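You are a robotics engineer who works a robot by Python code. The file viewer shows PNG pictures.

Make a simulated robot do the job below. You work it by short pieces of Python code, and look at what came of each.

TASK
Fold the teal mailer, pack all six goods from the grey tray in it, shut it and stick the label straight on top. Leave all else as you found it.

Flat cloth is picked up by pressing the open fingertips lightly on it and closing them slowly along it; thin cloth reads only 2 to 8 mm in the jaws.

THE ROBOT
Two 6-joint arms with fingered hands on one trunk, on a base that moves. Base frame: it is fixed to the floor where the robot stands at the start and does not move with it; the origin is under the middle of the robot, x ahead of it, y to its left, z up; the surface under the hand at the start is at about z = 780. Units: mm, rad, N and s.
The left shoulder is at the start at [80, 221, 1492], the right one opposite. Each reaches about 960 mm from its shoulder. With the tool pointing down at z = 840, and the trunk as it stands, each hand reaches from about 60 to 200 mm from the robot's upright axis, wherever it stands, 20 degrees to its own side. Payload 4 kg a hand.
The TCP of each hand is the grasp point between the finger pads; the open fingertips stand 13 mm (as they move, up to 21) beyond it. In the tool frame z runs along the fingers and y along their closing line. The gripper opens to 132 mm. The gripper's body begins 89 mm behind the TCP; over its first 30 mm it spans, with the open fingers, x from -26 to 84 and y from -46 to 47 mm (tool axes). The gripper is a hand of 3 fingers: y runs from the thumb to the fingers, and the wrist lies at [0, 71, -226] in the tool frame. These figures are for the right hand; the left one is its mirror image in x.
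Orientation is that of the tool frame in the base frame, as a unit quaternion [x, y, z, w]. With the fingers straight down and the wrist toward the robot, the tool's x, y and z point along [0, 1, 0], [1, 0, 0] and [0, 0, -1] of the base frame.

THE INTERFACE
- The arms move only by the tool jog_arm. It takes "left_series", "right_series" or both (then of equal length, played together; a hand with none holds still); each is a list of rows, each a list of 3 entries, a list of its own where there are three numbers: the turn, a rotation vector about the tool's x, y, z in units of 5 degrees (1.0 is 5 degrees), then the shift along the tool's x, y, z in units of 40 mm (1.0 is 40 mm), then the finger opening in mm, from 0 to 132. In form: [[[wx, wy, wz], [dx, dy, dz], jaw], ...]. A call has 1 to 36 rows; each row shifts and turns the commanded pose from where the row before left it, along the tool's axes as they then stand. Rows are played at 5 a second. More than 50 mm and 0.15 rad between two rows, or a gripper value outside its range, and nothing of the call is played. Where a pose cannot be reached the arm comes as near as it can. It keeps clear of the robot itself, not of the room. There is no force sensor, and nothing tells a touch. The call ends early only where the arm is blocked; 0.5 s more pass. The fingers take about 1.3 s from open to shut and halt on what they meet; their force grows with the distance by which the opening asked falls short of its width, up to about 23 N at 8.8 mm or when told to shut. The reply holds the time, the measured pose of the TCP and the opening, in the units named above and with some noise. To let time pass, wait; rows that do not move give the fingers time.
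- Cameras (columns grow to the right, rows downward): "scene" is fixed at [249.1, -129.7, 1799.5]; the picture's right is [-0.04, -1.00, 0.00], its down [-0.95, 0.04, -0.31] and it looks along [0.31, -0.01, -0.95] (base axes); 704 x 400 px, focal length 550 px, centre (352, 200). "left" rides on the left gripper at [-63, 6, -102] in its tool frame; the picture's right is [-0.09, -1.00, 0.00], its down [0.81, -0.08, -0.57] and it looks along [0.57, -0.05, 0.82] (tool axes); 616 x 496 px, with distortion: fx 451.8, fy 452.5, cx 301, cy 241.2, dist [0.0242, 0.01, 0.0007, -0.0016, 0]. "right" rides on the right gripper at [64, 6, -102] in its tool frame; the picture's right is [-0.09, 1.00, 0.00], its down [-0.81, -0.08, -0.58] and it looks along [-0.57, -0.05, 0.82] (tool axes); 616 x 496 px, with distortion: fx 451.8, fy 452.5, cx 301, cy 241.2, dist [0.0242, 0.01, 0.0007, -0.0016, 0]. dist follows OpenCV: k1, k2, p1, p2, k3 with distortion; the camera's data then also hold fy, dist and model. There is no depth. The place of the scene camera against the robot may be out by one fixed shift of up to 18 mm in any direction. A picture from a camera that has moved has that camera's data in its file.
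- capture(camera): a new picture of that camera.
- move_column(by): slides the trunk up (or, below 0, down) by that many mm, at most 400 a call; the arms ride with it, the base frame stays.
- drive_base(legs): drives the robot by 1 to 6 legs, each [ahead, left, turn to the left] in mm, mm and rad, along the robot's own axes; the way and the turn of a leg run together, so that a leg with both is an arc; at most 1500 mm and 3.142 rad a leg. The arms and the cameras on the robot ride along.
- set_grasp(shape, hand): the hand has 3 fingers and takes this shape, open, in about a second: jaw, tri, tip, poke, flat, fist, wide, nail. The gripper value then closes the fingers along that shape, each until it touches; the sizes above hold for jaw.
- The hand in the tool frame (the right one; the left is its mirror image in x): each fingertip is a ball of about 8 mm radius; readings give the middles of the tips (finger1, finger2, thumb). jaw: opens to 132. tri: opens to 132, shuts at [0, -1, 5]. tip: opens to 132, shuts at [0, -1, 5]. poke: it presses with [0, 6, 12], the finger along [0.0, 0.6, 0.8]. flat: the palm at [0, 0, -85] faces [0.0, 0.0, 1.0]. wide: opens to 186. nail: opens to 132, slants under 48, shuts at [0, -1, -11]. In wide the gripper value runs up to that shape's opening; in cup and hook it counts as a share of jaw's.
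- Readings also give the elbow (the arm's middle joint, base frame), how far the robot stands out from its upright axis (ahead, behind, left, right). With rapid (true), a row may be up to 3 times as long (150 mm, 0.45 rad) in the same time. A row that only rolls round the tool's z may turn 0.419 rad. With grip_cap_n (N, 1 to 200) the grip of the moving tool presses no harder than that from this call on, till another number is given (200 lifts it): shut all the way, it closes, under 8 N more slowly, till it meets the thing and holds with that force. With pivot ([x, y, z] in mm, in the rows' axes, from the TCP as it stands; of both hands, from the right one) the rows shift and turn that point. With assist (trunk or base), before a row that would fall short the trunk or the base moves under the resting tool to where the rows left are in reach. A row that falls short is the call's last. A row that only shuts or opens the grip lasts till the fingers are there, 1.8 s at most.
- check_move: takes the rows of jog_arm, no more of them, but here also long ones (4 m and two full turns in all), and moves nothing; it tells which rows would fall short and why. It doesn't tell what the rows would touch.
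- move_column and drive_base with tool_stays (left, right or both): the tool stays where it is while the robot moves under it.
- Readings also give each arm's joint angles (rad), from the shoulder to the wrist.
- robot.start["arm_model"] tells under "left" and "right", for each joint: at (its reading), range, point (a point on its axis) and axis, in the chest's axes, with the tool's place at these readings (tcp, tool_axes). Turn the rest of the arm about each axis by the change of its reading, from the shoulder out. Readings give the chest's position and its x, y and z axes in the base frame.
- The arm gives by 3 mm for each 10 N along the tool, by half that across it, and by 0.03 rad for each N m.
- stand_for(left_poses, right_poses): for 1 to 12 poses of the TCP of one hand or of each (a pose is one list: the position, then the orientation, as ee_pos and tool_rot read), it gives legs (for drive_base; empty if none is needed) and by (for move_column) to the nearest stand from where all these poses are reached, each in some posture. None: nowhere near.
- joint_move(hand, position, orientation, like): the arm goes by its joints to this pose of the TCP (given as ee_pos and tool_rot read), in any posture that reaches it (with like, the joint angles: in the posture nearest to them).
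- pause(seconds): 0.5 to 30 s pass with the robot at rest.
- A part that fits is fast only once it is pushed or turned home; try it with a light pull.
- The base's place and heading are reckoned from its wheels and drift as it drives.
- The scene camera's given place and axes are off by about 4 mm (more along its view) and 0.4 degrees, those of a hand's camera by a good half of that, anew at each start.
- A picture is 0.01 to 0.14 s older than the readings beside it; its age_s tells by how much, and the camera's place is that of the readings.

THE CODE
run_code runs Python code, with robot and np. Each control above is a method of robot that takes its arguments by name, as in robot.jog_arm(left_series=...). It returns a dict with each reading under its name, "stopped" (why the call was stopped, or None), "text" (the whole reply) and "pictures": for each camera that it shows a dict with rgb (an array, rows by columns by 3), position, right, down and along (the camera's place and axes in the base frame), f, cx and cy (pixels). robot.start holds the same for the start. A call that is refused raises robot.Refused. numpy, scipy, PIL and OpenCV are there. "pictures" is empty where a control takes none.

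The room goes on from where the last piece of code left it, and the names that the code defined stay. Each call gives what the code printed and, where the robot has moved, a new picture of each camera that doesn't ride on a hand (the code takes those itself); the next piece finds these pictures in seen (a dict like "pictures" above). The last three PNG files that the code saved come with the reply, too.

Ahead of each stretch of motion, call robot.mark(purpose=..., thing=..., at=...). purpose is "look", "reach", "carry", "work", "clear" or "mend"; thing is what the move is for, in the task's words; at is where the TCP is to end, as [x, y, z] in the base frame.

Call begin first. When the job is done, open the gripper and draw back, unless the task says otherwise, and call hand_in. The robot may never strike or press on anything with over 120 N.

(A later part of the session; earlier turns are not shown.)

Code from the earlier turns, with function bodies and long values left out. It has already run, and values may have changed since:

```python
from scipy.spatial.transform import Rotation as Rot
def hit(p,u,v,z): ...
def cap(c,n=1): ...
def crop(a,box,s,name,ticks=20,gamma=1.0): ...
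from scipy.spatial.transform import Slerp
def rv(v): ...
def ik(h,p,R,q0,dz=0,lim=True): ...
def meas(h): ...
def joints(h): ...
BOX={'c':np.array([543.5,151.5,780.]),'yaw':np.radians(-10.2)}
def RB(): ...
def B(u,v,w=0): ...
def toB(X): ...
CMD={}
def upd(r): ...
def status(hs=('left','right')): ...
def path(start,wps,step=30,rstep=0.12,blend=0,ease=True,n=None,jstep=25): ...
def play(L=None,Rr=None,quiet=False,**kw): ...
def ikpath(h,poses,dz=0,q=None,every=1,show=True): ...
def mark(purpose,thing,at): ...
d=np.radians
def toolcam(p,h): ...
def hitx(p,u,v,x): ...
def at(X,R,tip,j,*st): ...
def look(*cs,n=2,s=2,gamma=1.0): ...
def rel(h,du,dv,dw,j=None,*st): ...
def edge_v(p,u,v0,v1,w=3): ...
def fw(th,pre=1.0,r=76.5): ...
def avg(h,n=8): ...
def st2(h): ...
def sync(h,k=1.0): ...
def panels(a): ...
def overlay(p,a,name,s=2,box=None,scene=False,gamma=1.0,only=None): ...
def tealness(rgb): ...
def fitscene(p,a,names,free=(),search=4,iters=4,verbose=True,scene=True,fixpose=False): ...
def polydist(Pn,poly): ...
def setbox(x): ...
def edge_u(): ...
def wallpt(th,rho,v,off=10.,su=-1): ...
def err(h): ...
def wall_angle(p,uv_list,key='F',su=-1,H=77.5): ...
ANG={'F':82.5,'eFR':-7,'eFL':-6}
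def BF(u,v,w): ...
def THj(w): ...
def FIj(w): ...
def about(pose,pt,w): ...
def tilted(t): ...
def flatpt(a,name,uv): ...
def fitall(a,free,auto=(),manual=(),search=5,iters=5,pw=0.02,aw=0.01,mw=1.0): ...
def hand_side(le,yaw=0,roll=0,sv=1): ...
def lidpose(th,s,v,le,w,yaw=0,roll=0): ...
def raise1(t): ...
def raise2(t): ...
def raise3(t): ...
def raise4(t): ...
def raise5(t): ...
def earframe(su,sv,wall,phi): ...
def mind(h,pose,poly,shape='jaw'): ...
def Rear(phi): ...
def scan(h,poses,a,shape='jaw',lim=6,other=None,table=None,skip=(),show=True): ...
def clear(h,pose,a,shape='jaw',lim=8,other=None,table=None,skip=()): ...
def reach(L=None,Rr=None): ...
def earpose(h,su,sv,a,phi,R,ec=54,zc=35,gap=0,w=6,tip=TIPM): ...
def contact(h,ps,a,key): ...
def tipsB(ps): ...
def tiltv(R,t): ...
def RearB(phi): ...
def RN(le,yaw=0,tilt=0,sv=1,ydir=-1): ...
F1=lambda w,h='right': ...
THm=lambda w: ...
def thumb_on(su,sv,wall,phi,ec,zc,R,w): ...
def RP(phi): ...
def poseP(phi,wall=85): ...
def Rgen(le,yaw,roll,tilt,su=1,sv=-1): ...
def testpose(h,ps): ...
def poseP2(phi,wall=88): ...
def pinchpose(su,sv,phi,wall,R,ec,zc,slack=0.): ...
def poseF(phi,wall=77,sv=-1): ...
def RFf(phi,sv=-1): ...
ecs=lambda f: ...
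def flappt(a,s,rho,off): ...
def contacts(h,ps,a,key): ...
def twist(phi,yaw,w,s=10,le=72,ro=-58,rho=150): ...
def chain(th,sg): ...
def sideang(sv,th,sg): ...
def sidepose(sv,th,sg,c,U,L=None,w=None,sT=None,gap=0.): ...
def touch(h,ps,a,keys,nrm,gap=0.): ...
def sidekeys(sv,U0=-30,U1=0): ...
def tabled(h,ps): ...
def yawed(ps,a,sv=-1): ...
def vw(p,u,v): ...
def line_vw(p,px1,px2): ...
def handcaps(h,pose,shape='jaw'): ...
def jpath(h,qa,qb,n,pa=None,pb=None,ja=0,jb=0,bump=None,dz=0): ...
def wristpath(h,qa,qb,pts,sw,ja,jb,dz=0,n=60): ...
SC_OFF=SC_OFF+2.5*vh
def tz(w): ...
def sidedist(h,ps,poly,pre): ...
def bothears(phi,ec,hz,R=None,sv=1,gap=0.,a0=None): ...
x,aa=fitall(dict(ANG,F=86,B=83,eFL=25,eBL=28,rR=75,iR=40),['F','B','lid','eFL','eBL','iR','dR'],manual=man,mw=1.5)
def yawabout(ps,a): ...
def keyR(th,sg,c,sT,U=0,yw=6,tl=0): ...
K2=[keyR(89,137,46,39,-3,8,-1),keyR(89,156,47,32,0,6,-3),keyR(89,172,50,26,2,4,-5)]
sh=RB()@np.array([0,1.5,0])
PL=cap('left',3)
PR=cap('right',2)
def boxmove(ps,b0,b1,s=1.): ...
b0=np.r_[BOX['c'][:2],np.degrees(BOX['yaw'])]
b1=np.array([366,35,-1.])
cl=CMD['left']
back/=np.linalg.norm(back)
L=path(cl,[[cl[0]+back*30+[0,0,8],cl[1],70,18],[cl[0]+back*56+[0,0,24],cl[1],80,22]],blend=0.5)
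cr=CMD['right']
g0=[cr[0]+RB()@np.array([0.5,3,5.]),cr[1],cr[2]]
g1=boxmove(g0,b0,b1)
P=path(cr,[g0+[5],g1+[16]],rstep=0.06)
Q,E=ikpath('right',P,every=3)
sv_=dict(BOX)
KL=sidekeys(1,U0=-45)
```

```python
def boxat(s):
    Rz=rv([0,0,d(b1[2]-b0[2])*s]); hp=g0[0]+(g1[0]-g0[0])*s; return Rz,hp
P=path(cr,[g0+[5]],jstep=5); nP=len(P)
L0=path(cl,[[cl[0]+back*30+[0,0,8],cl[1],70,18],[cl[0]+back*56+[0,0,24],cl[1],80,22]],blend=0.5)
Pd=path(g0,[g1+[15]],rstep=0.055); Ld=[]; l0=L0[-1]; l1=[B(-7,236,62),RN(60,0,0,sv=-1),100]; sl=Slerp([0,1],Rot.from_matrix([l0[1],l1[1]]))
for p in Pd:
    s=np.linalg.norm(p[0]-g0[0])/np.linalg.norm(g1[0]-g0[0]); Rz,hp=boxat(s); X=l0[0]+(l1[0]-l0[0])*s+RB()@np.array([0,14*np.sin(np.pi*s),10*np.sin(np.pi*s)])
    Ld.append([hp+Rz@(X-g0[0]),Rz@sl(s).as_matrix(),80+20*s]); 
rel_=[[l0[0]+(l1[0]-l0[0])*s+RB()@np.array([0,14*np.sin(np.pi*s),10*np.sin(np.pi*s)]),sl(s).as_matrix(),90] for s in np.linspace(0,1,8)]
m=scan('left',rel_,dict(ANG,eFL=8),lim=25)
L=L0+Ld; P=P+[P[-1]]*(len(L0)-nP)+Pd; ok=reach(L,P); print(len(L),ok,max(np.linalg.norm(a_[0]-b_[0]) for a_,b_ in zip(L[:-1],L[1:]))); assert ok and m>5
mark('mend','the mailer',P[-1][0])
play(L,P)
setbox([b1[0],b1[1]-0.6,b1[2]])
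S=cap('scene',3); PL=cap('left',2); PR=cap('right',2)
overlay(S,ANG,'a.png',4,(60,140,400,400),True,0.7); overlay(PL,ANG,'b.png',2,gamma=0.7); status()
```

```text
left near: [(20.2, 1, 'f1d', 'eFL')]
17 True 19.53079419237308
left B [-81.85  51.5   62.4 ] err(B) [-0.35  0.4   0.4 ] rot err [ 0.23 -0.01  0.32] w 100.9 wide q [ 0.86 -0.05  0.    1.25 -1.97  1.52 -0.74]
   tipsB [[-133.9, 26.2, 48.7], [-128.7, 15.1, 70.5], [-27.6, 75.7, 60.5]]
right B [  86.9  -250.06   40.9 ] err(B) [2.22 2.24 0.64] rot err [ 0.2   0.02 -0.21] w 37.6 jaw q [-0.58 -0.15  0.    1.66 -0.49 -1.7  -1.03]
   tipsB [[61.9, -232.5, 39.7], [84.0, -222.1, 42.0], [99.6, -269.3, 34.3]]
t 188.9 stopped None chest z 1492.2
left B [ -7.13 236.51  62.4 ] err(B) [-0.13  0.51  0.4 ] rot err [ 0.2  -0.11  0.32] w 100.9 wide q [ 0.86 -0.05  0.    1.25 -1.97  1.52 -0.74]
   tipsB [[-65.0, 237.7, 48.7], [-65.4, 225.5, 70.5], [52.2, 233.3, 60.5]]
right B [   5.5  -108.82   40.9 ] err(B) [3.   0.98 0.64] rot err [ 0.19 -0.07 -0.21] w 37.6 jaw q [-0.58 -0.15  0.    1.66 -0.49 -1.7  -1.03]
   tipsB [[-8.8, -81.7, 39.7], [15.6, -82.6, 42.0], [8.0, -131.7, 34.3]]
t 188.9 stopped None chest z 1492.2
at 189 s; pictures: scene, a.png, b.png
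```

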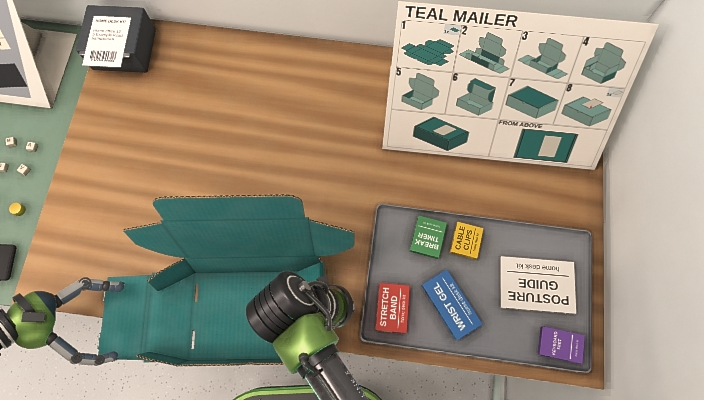

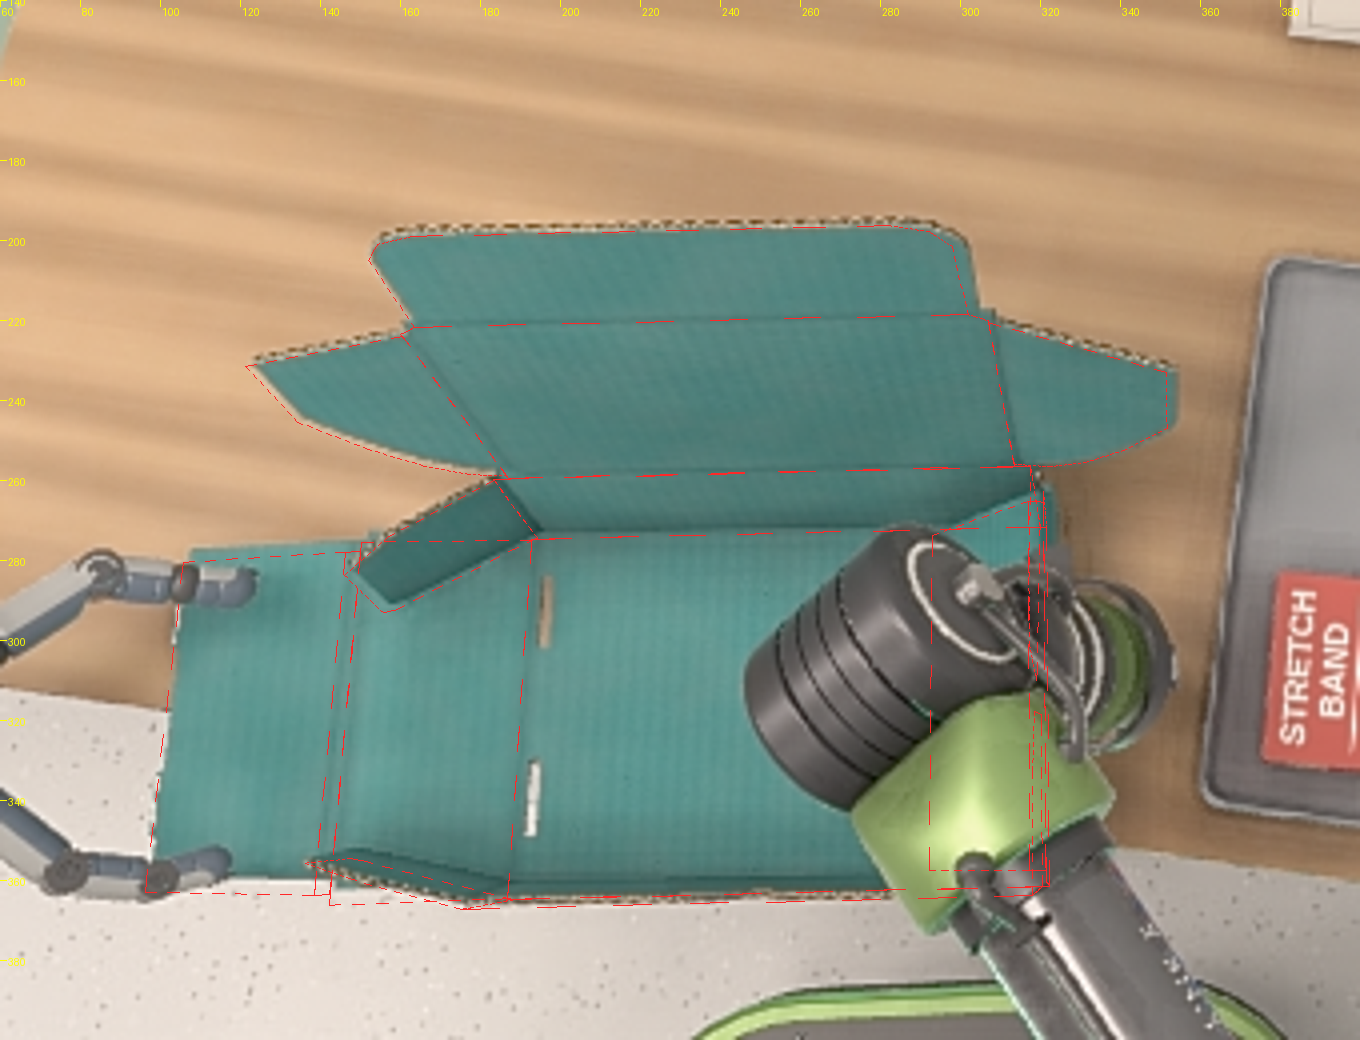

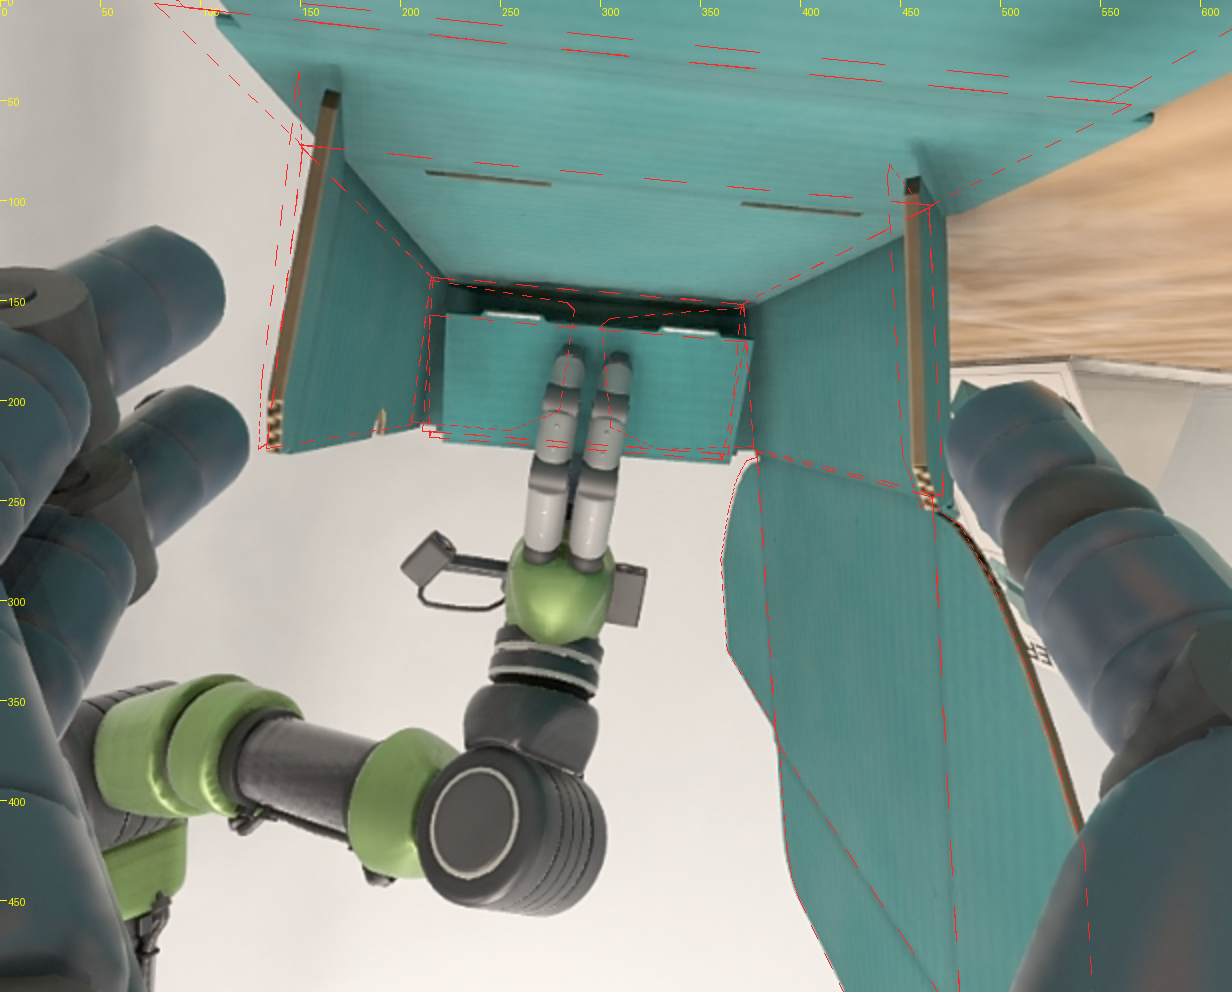

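```python
PL=cap('left',4); crop(PL,(205,125,395,250),7,'a.png',10,0.55)
man=[(S,True,'iL',(73.5,281),(107.8,277)),(S,True,'dL',(281,177.5),(123.3,229.7)),(S,True,'dR',(225,-177.5),(354.5,245.7)),(S,True,'dR',(281,-177.5),(354.3,231.5)),(S,True,'base',(42,114),(196.2,292.7)),(S,True,'base',(-42,114),(192.8,339.3)),(S,True,'eBL',(138,191.5),(148.3,280.5)),(S,True,'eBL',(84,190),(157,290.8)),(S,True,'eFL',(-138,191.5),(136.3,355.2)),(S,True,'sL',(81,199),(152.5,273)),
(PL,False,'base',(-58,114),(213,86)),(PL,False,'base',(-26,114),(275,92)),(PL,False,'base',(26,114),(371,102)),(PL,False,'base',(58,114),(430,107)),(PL,False,'eFL',(-85.5,191.5),(165.5,52)),(PL,False,'eFL',(-138,191.5),(138,200)),(PL,False,'F',(-158,117),(140,226)),(PL,False,'eBL',(85.5,191.5),(456,96)),(PL,False,'eBL',(138,191.5),(460,233)),(PL,False,'B',(158,117),(474,254)),(PL,False,'sL',(81,199),(577,59)),(PL,False,'sL',(-81,199),(108,11)),(PL,False,'iR',(73.5,-281),(376.5,170.5)),(PL,False,'iR',(-73.5,-281),(222,156.5))]
x,aa=fitall(ANG,['F','B','lid','eFL','eBL','iR','dR'],manual=man,mw=1.5); setbox(x); ANG.update({k:round(float(aa[k]),1) for k in ['F','B','lid','eFL','eBL','iR','dR']})
overlay(PL,ANG,'b.png',2,gamma=0.7); status(); print(edge_u())
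```

```text
fit [371.8  31.5  -1.1] {'F': 81.9, 'B': 81.3, 'lid': 0.6, 'eFL': 14.6, 'eBL': 28.9, 'iR': 75.1, 'dR': 9.7} n 0 rms 0.58 manual [ 0.6  0.1  1.   0.  -0.8 -0.9 -0.5  0.4  1.1 -0.9  1.6 -0.5  0.4  0.6  3.3 -1.4  2.8 -0.9  0.3 -1.3 -1.  -1.4 -1.  -1.4 -0.1 -1.7 -0.1 -1.5 -0.  -1.5 -0.1 -2.4 -1.6  0.  -0.2 -2.5  0.3 -2.8  2.
 -1.2  0.5 -1.1 -3.1 -1.5  0.5 -0.2 -0.2  0.1]
left B [-13.54 239.3   62.4 ] err(B) [-0.13  0.51  0.4 ] rot err [ 0.2  -0.11  0.32] w 100.9 wide q [ 0.86 -0.05  0.    1.25 -1.97  1.52 -0.74]
   tipsB [[-71.4, 240.4, 48.7], [-71.8, 228.1, 70.5], [45.8, 236.2, 60.5]]
right B [  -0.03 -106.     40.9 ] err(B) [3.   0.99 0.64] rot err [ 0.19 -0.07 -0.21] w 37.6 jaw q [-0.58 -0.15  0.    1.66 -0.49 -1.7  -1.03]
   tipsB [[-14.4, -79.0, 39.7], [10.1, -79.8, 42.0], [2.5, -128.9, 34.3]]
t 188.9 stopped None chest z 1492.2
-43.11288547303221
at 189 s; pictures: a.png, b.png
```

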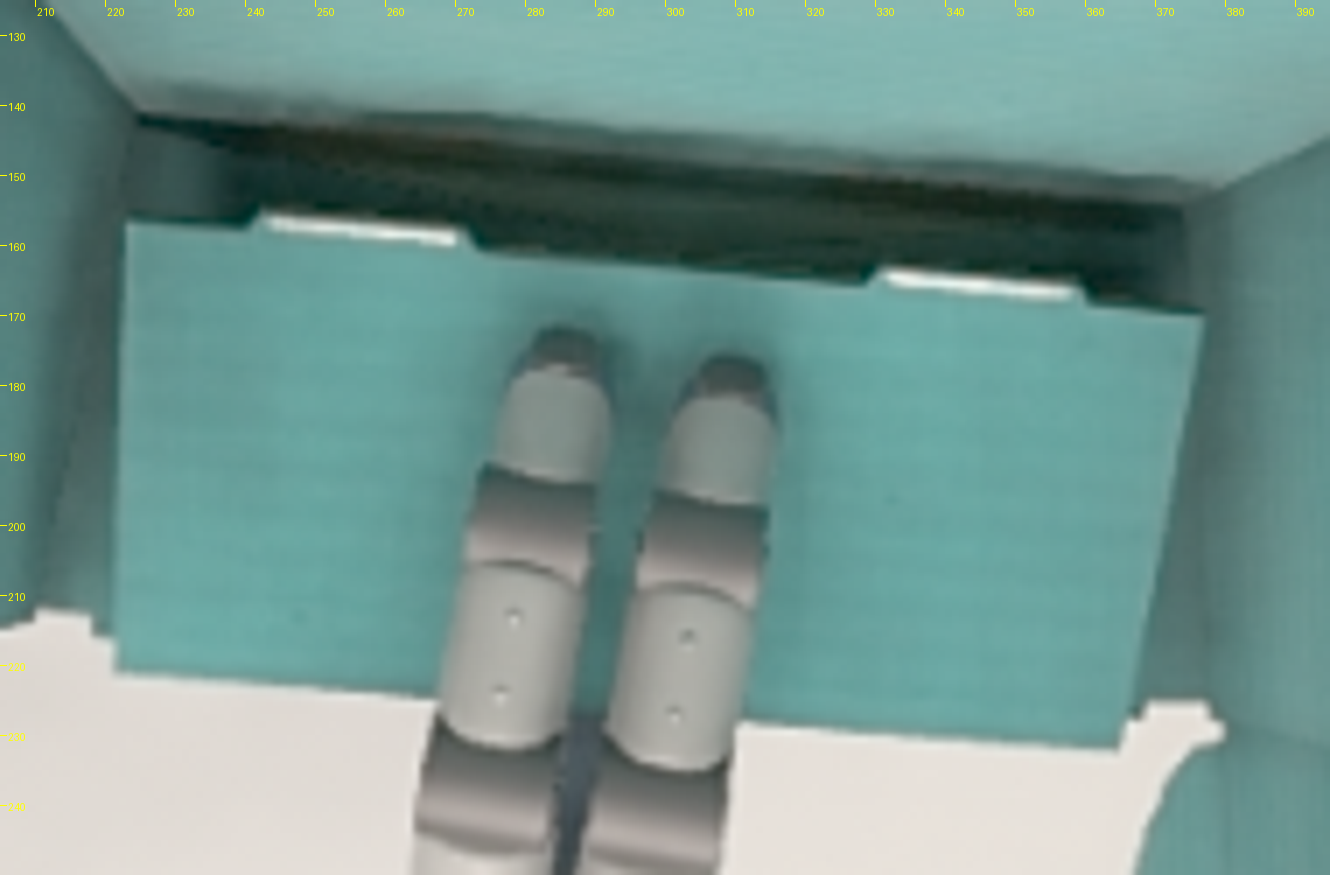

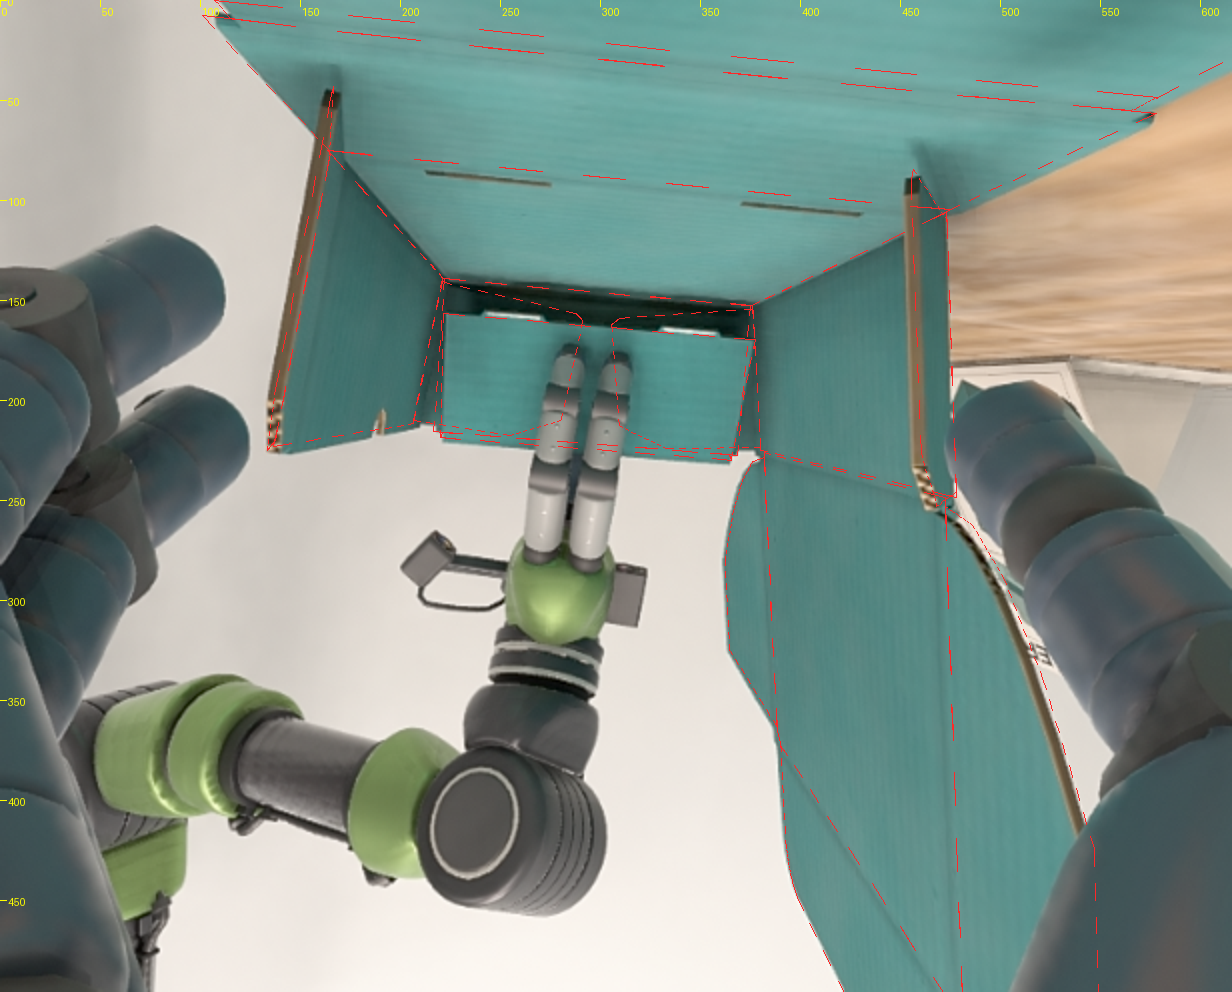

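```python
mark('reach','left ears of the mailer',B(-1.5,143,52))
r=upd(robot.set_grasp(shape='jaw',hand='left')); CMD['left'][2]=132.
RL=RN(60,0,0,sv=-1)
W=[[B(-8,200,52),RL,132,18],[B(-6,178,52),RL,132,14],[B(-2,158,53),RL,132,10],[B(-1.5,143,53),RL,132,7]]
L=path(CMD['left'],W,blend=0.5)
print([min(contacts('left',p,ANG,'eFL').values(),default=99) for p in L],[min(contacts('left',p,ANG,'eBL').values(),default=99) for p in L])
m=scan('left',L,ANG,lim=12,skip=('eFL','eBL'))
cr=CMD['right']; Rr=[cr]*(len(L)-3)+path(cr,[[cr[0]+RB()@np.array([0,1.5,1.5]),cr[1],43]],n=3)
assert reach(L,Rr) and m>3
mark('work','front and back walls of the mailer',W[-1][0])
play(L,Rr)
S=cap('scene',3); PL=cap('left',3); PR=cap('right',2)
a=dict(ANG,F=90,B=90,eFL=45,eBL=42)
overlay(S,a,'a.png',4,(60,140,400,400),True,0.7); overlay(PL,a,'b.png',2,gamma=0.6); crop(PR,(0,0,616,496),1.5,'c.png',50,0.7)
```

```text
[99, 99, 2.7, -2.7, -8.1, -9.4, -10.5, -8.9, -7.1, -6.2] [99, 99, 11.0, 5.3, 0.8, -2.4, -5.3, -8.3, -11.0, -10.1]
left near: [(11.3, 9, 'f1d', 'F')]
left B [ -1.05 144.83  52.9 ] err(B) [ 0.45  1.83 -0.1 ] rot err [ 0.2  -0.19  0.32] w 131.9 jaw q [ 0.59 -0.17  0.    1.34 -1.88  1.28 -0.69]
   tipsB [[-74.9, 145.5, 39.7], [-75.4, 133.7, 60.4], [75.1, 141.9, 50.7]]
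right B [  -0.72 -106.82   40.9 ] err(B) [ 2.31 -1.32 -0.86] rot err [-0.17  0.01  0.01] w 42.8 jaw q [-0.59 -0.15  0.    1.66 -0.49 -1.71 -1.03]
   tipsB [[-15.2, -77.1, 40.6], [8.8, -77.2, 41.6], [2.5, -132.0, 34.3]]
t 192.4 stopped None chest z 1491.8
at 193 s; pictures: scene, a.png, b.png, c.png
```

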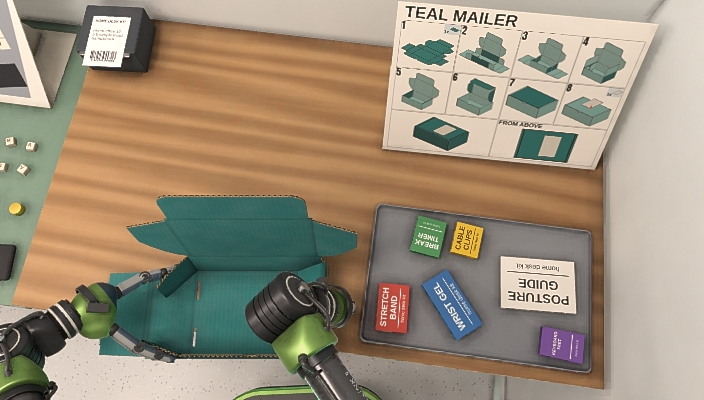

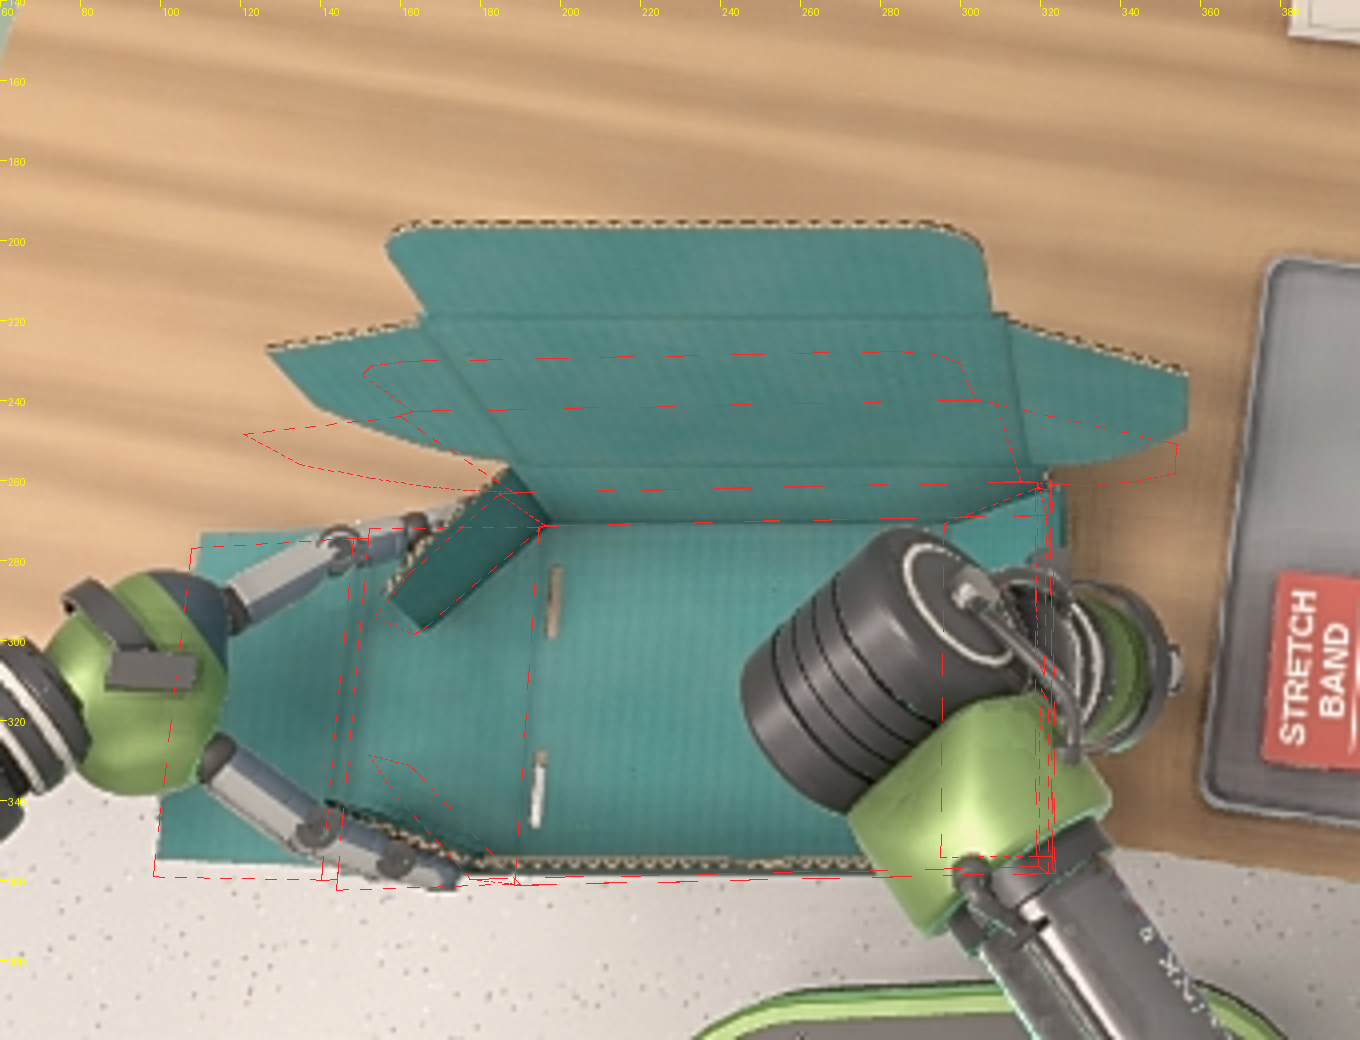

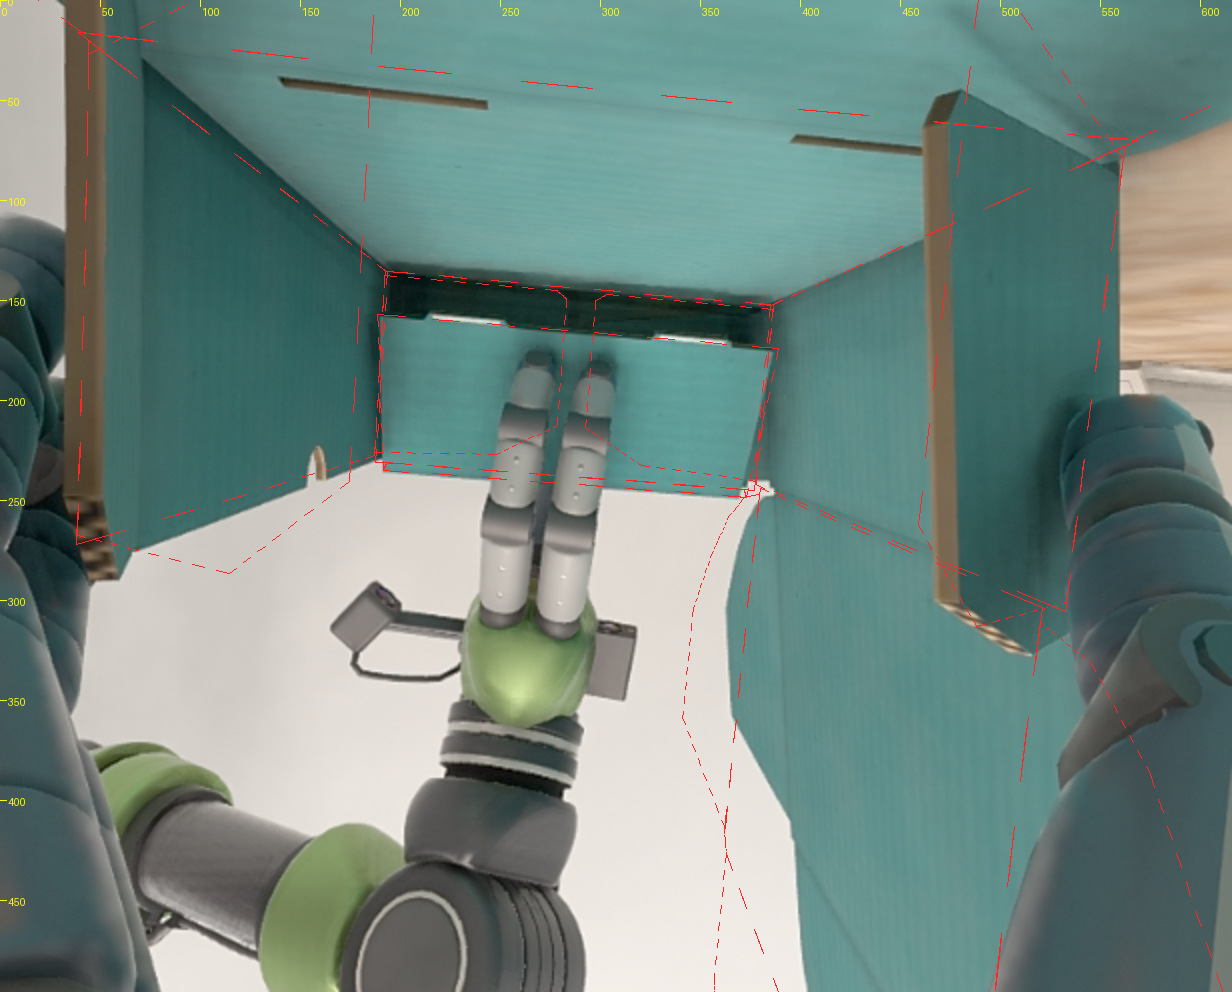

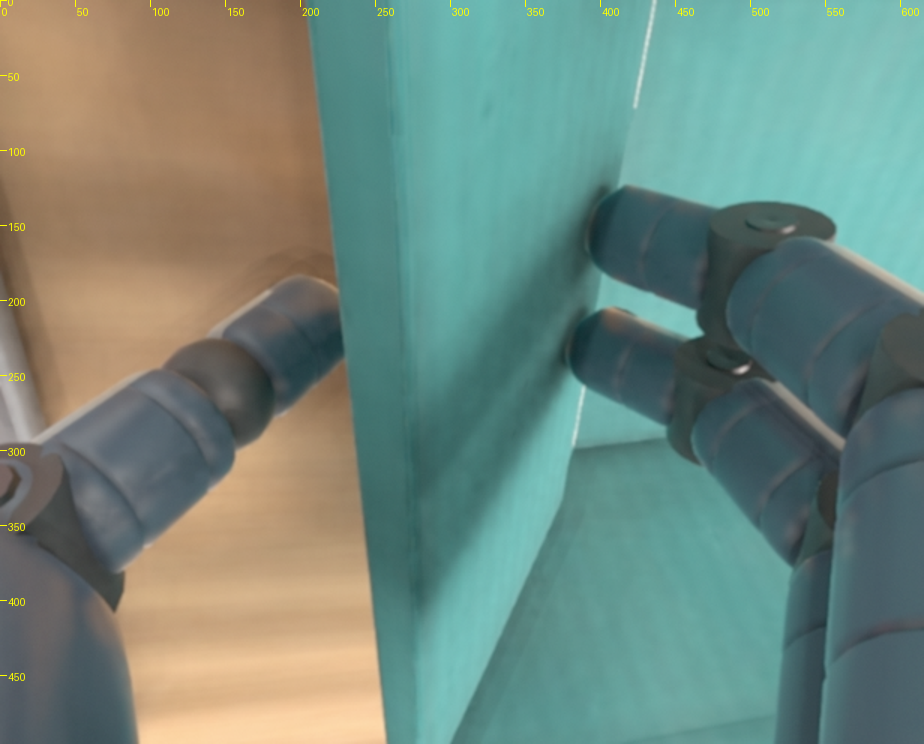

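```python
man=[(S,True,'iL',(73.5,281),(110.5,273.3)),(S,True,'iL',(-73.5,281),(99,354.5)),(S,True,'dL',(281,177.5),(127,227)),(S,True,'dR',(225,-177.5),(356.7,246.7)),(S,True,'dR',(281,-177.5),(356.7,233)),(S,True,'base',(42,114),(198.5,290.3)),(S,True,'base',(-42,114),(194.5,337)),(S,True,'eBL',(138,191.5),(156.8,288.3)),(S,True,'eBL',(84,190),(165.5,297.5)),(S,True,'eFL',(-138,191.5),(142,341)),(S,True,'F',(-158,117),(177,355.5)),
(PL,False,'base',(-58,114),(140,40)),(PL,False,'base',(-26,114),(243.5,52)),(PL,False,'base',(26,114),(396,69)),(PL,False,'eFL',(-138,191.5),(42,249)),(PL,False,'F',(-158,117),(64,276)),(PL,False,'eBL',(85.5,191.5),(467,62)),(PL,False,'eBL',(138,191.5),(473,300)),(PL,False,'base',(80.5,117),(559,83)),(PL,False,'base',(-80.5,117),(71,29))]
x,aa=fitall(dict(ANG,F=89,eFL=25,eBL=47),['F','B','lid','eFL','eBL','dR'],manual=man,mw=1.5); setbox(x); ANG.update({k:round(float(aa[k]),1) for k in ['F','B','lid','eFL','eBL']})
for nm,pxs,w_ in [('outer top edge',[(205,2),(255,490)],82),('crease 3',[(262,2),(278,420)],83),('free edge',[(425,110),(378,330)],22)]:
    print(nm,[np.round(toB(hit(PR,*p,780+w_)),1) for p in pxs])
print('scene top edge',[np.round(toB(hit(S,*p,782+80)-SC_OFF),1) for p in [(326.5,263),(326.5,272)]]); status()
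```

```text
fit [373.2  29.2  -2.3] {'F': 92.3, 'B': 80.1, 'lid': 2.9, 'eFL': 21.1, 'eBL': 48.8, 'dR': 9.7} n 0 rms 0.27 manual [ 0.3 -0.1  0.9  0.8  0.2 -0.1 -0.3 -0.9  0.1  0.6  0.4 -0.4  0.5 -0.4  2.1 -0.2  3.9 -0.4  0.9 -1.4  2.  -0.1 -0.2 -1.9 -0.4 -2.1  2.5 -2.2 -0.2 -6.7 -0.7  0.8 -0.6 -0.3  2.5 -0.8  3.3 -2.6 -5.3
 -2.7]
outer top edge [array([ -60.9, -121.6,   82. ]), array([  58.4, -122.4,   82. ])]
crease 3 [array([ -61. , -115.7,   83. ]), array([  23.3, -115.7,   83. ])]
free edge [array([-20.2, -64.2,  22. ]), array([ 74.7, -66.3,  22. ])]
scene top edge [array([  76.1, -125.7,   81. ]), array([  60.4, -125.9,   81. ])]
left B [ -5.5  147.04  52.9 ] err(B) [ 0.42  1.84 -0.1 ] rot err [ 0.2  -0.19  0.32] w 131.9 jaw q [ 0.59 -0.17  0.    1.34 -1.88  1.28 -0.69]
   tipsB [[-79.4, 146.2, 39.7], [-79.6, 134.5, 60.4], [70.7, 145.6, 50.7]]
right B [  -0.16 -104.54   40.9 ] err(B) [ 2.34 -1.28 -0.86] rot err [-0.17  0.01  0.01] w 42.8 jaw q [-0.59 -0.15  0.    1.66 -0.49 -1.71 -1.03]
   tipsB [[-15.3, -75.1, 40.6], [8.8, -74.7, 41.6], [3.6, -129.6, 34.3]]
t 192.4 stopped None chest z 1491.8
at 193 s; pictures: none, as the robot has not moved
```

```python
cr=CMD['right']
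P=path(cr,[[cr[0]+RB()@np.array([0,-6,-2.5]),cr[1],17,3]],jstep=7)
mark('work','right inner wall of the mailer',P[-1][0])
play(None,P+[P[-1]]*2)
PL=cap('left',3); PR=cap('right',2)
crop(PL,(180,120,400,260),6,'a.png',10,0.55); crop(PR,(0,0,616,496),1.5,'c.png',50,0.7)
```

```text
right B [  -0.56 -109.66   39.1 ] err(B) [ 1.94 -0.4  -0.16] rot err [-0.18  0.12  0.02] w 32.9 jaw q [-0.57 -0.16  0.    1.66 -0.49 -1.69 -1.04]
   tipsB [[-14.4, -85.8, 38.4], [9.0, -85.7, 40.0], [1.4, -129.3, 34.8]]
t 194.6 stopped None chest z 1491.8
at 195 s; pictures: scene, a.png, c.png
```

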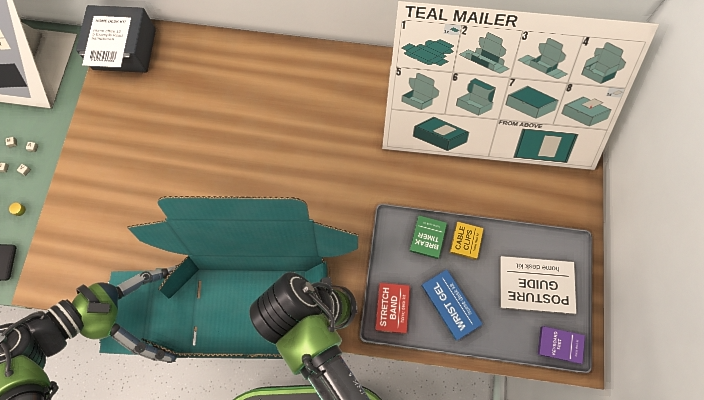

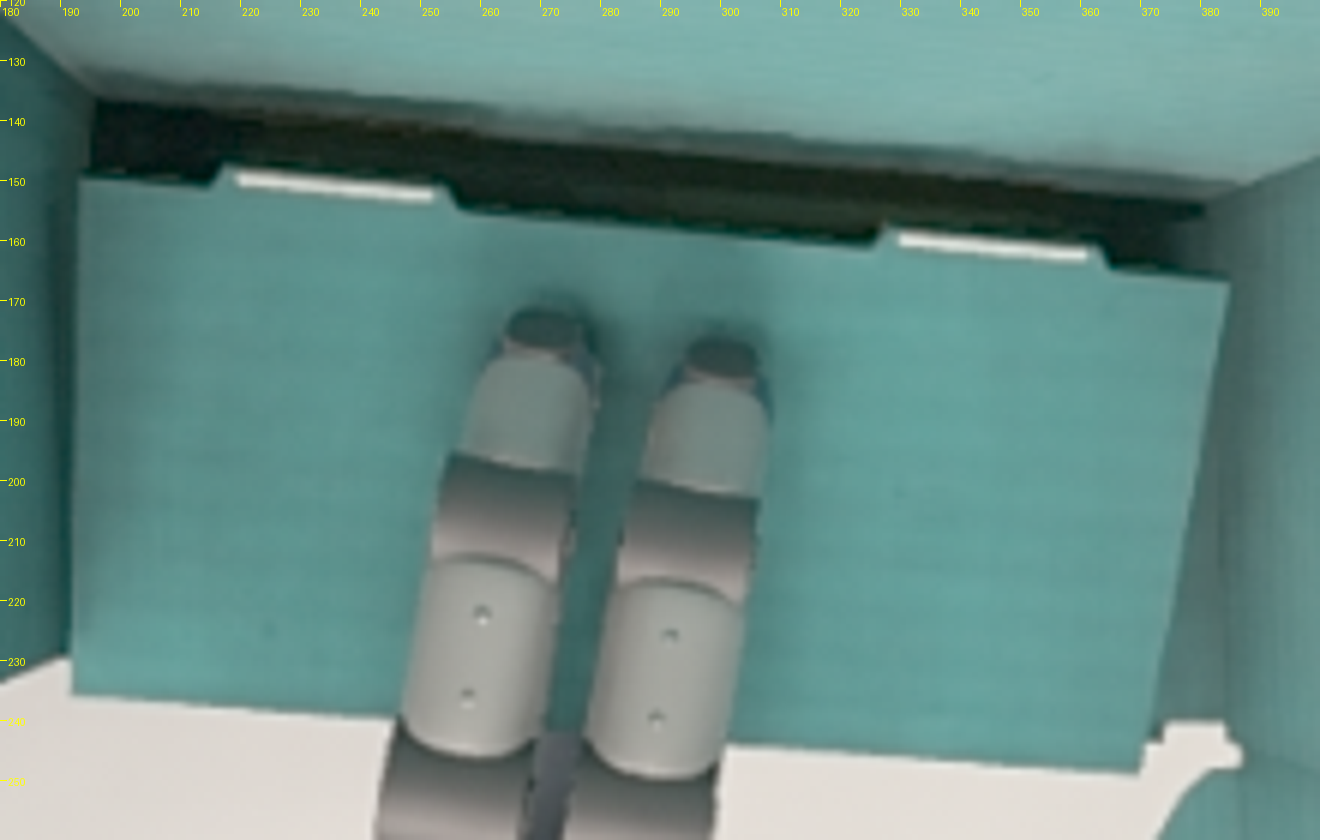

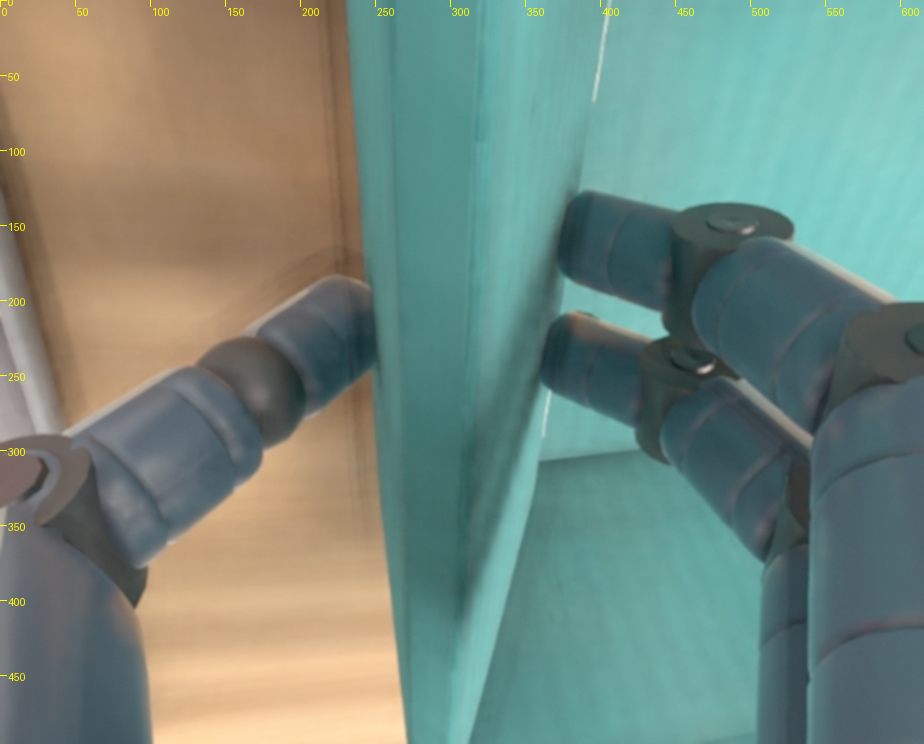

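```python
S=cap('scene',2)
man=[(S,True,'iL',(73.5,281),(112,271.3)),(S,True,'iL',(-73.5,281),(99.5,352.7))]
overlay(S,ANG,'c.png',4,(60,190,400,400),True,0.7)
def eartips(phi,ec,hz,du=0,R=None):
    p=d(phi); ut=85-ec*np.sin(p)+9.5*np.cos(p); v=117+ec*np.cos(p)+9.5*np.sin(p); w=min(132,2*ut-17)
    return at(B(du,v,hz),RL,np.array([0,0,4.7]),w)
for f in (110,127,142):
    ps=eartips(f,50,34,3); a=dict(ANG,F=83,B=81,eFL=f,eBL=f); print(f,contact('left',ps,a,'eFL'),contact('left',ps,a,'eBL'),clear('left',ps,a,lim=12,skip=('eFL','eBL'),other=('right',[*meas('right'),30])))
```

```text
110 (-5.0, 'f1d', array([-31., 102.,  44.])) (-0.8, 'thd', array([ 38., 110.,  34.])) [(10.7, 'cam', 'iL')]
127 (-3.0, 'f1d', array([-36.,  87.,  44.])) (-1.7, 'thd', array([43., 95., 34.])) [(10.7, 'cam', 'iL')]
142 (-1.0, 'f1d', array([-43.,  76.,  44.])) (-2.4, 'thd', array([50., 85., 34.])) [(10.7, 'cam', 'iL'), (11.7, 'cam', 'rL')]
at 195 s; pictures: c.png
```

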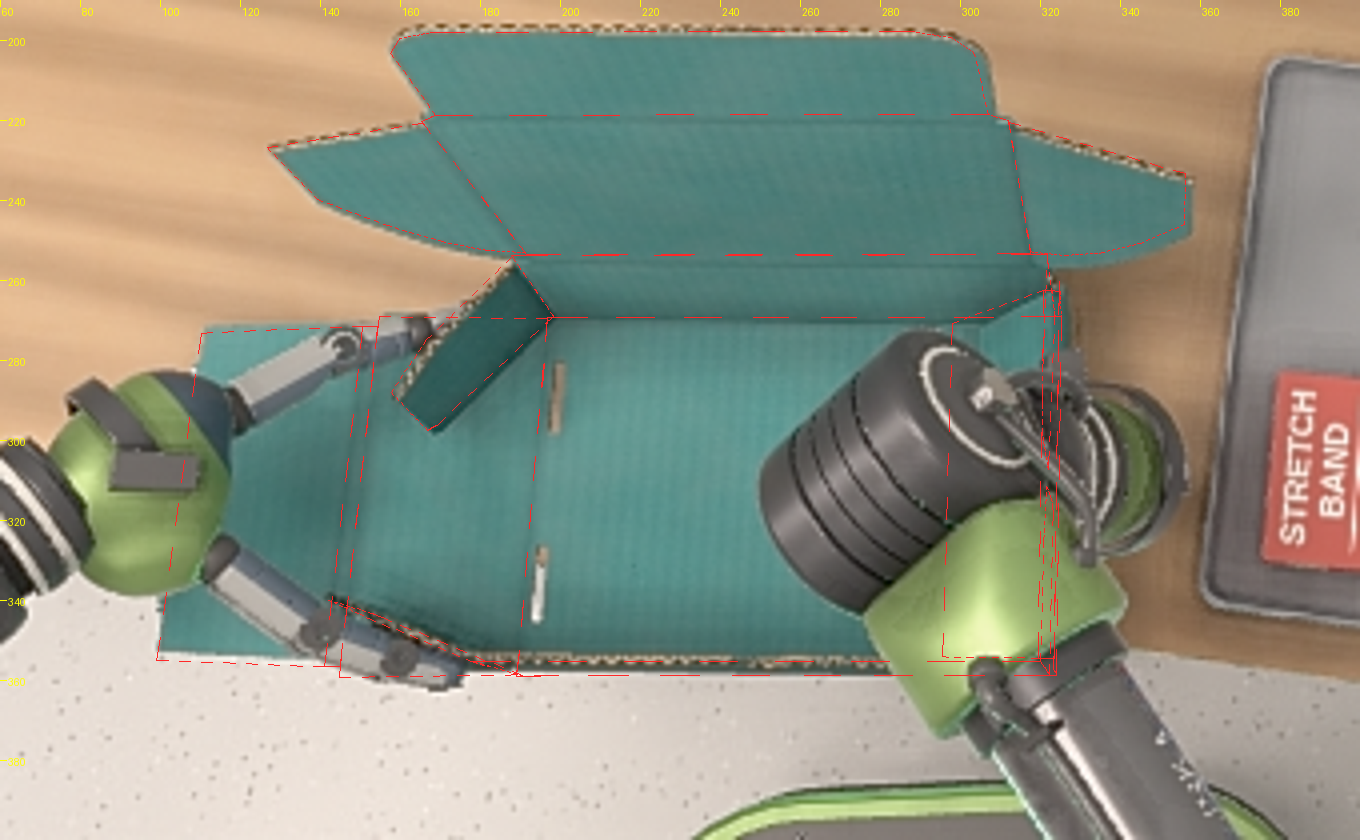

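```python
W=[[B(-4,160,44),RL,122,9]]+[eartips(f,50,34,du)+[10] for f,du in [(38,-1),(52,0),(70,0),(92,0)]]
L=path(CMD['left'],W,blend=0.5,jstep=13); print(len(L)); assert reach(L,None)
mark('work','left ears of the mailer',eartips(141,50,34,1)[0])
play(L,None); status(['right'])
S=cap('scene',2); PL=cap('left',2); a=dict(ANG,F=83,eFL=97,eBL=92)
overlay(S,a,'a.png',4,(60,190,400,400),True,0.7); overlay(PL,a,'b.png',1.5,gamma=0.6)
```

```text
10
left B [ -0.19 131.94  35.6 ] err(B) [-0.11  3.13 -0.75] rot err [ 0.13 -0.14 -0.08] w 117.3 jaw q [ 0.53 -0.16  0.    1.27 -1.85  1.22 -0.73]
   tipsB [[-64.5, 131.1, 22.0], [-67.1, 120.5, 43.7], [61.9, 128.2, 33.2]]
t 197.2 stopped None chest z 1491.8
right B [  -0.7  -110.97   40.1 ] err(B) [ 1.8  -1.7   0.84] rot err [-0.26  0.06 -0.68] w 32.6 jaw q [-0.57 -0.16  0.    1.66 -0.5  -1.7  -1.03]
   tipsB [[-15.1, -87.0, 38.3], [9.9, -89.7, 39.9], [0.9, -130.1, 35.6]]
t 197.2 stopped None chest z 1491.8
at 199 s; pictures: scene, a.png, b.png
```

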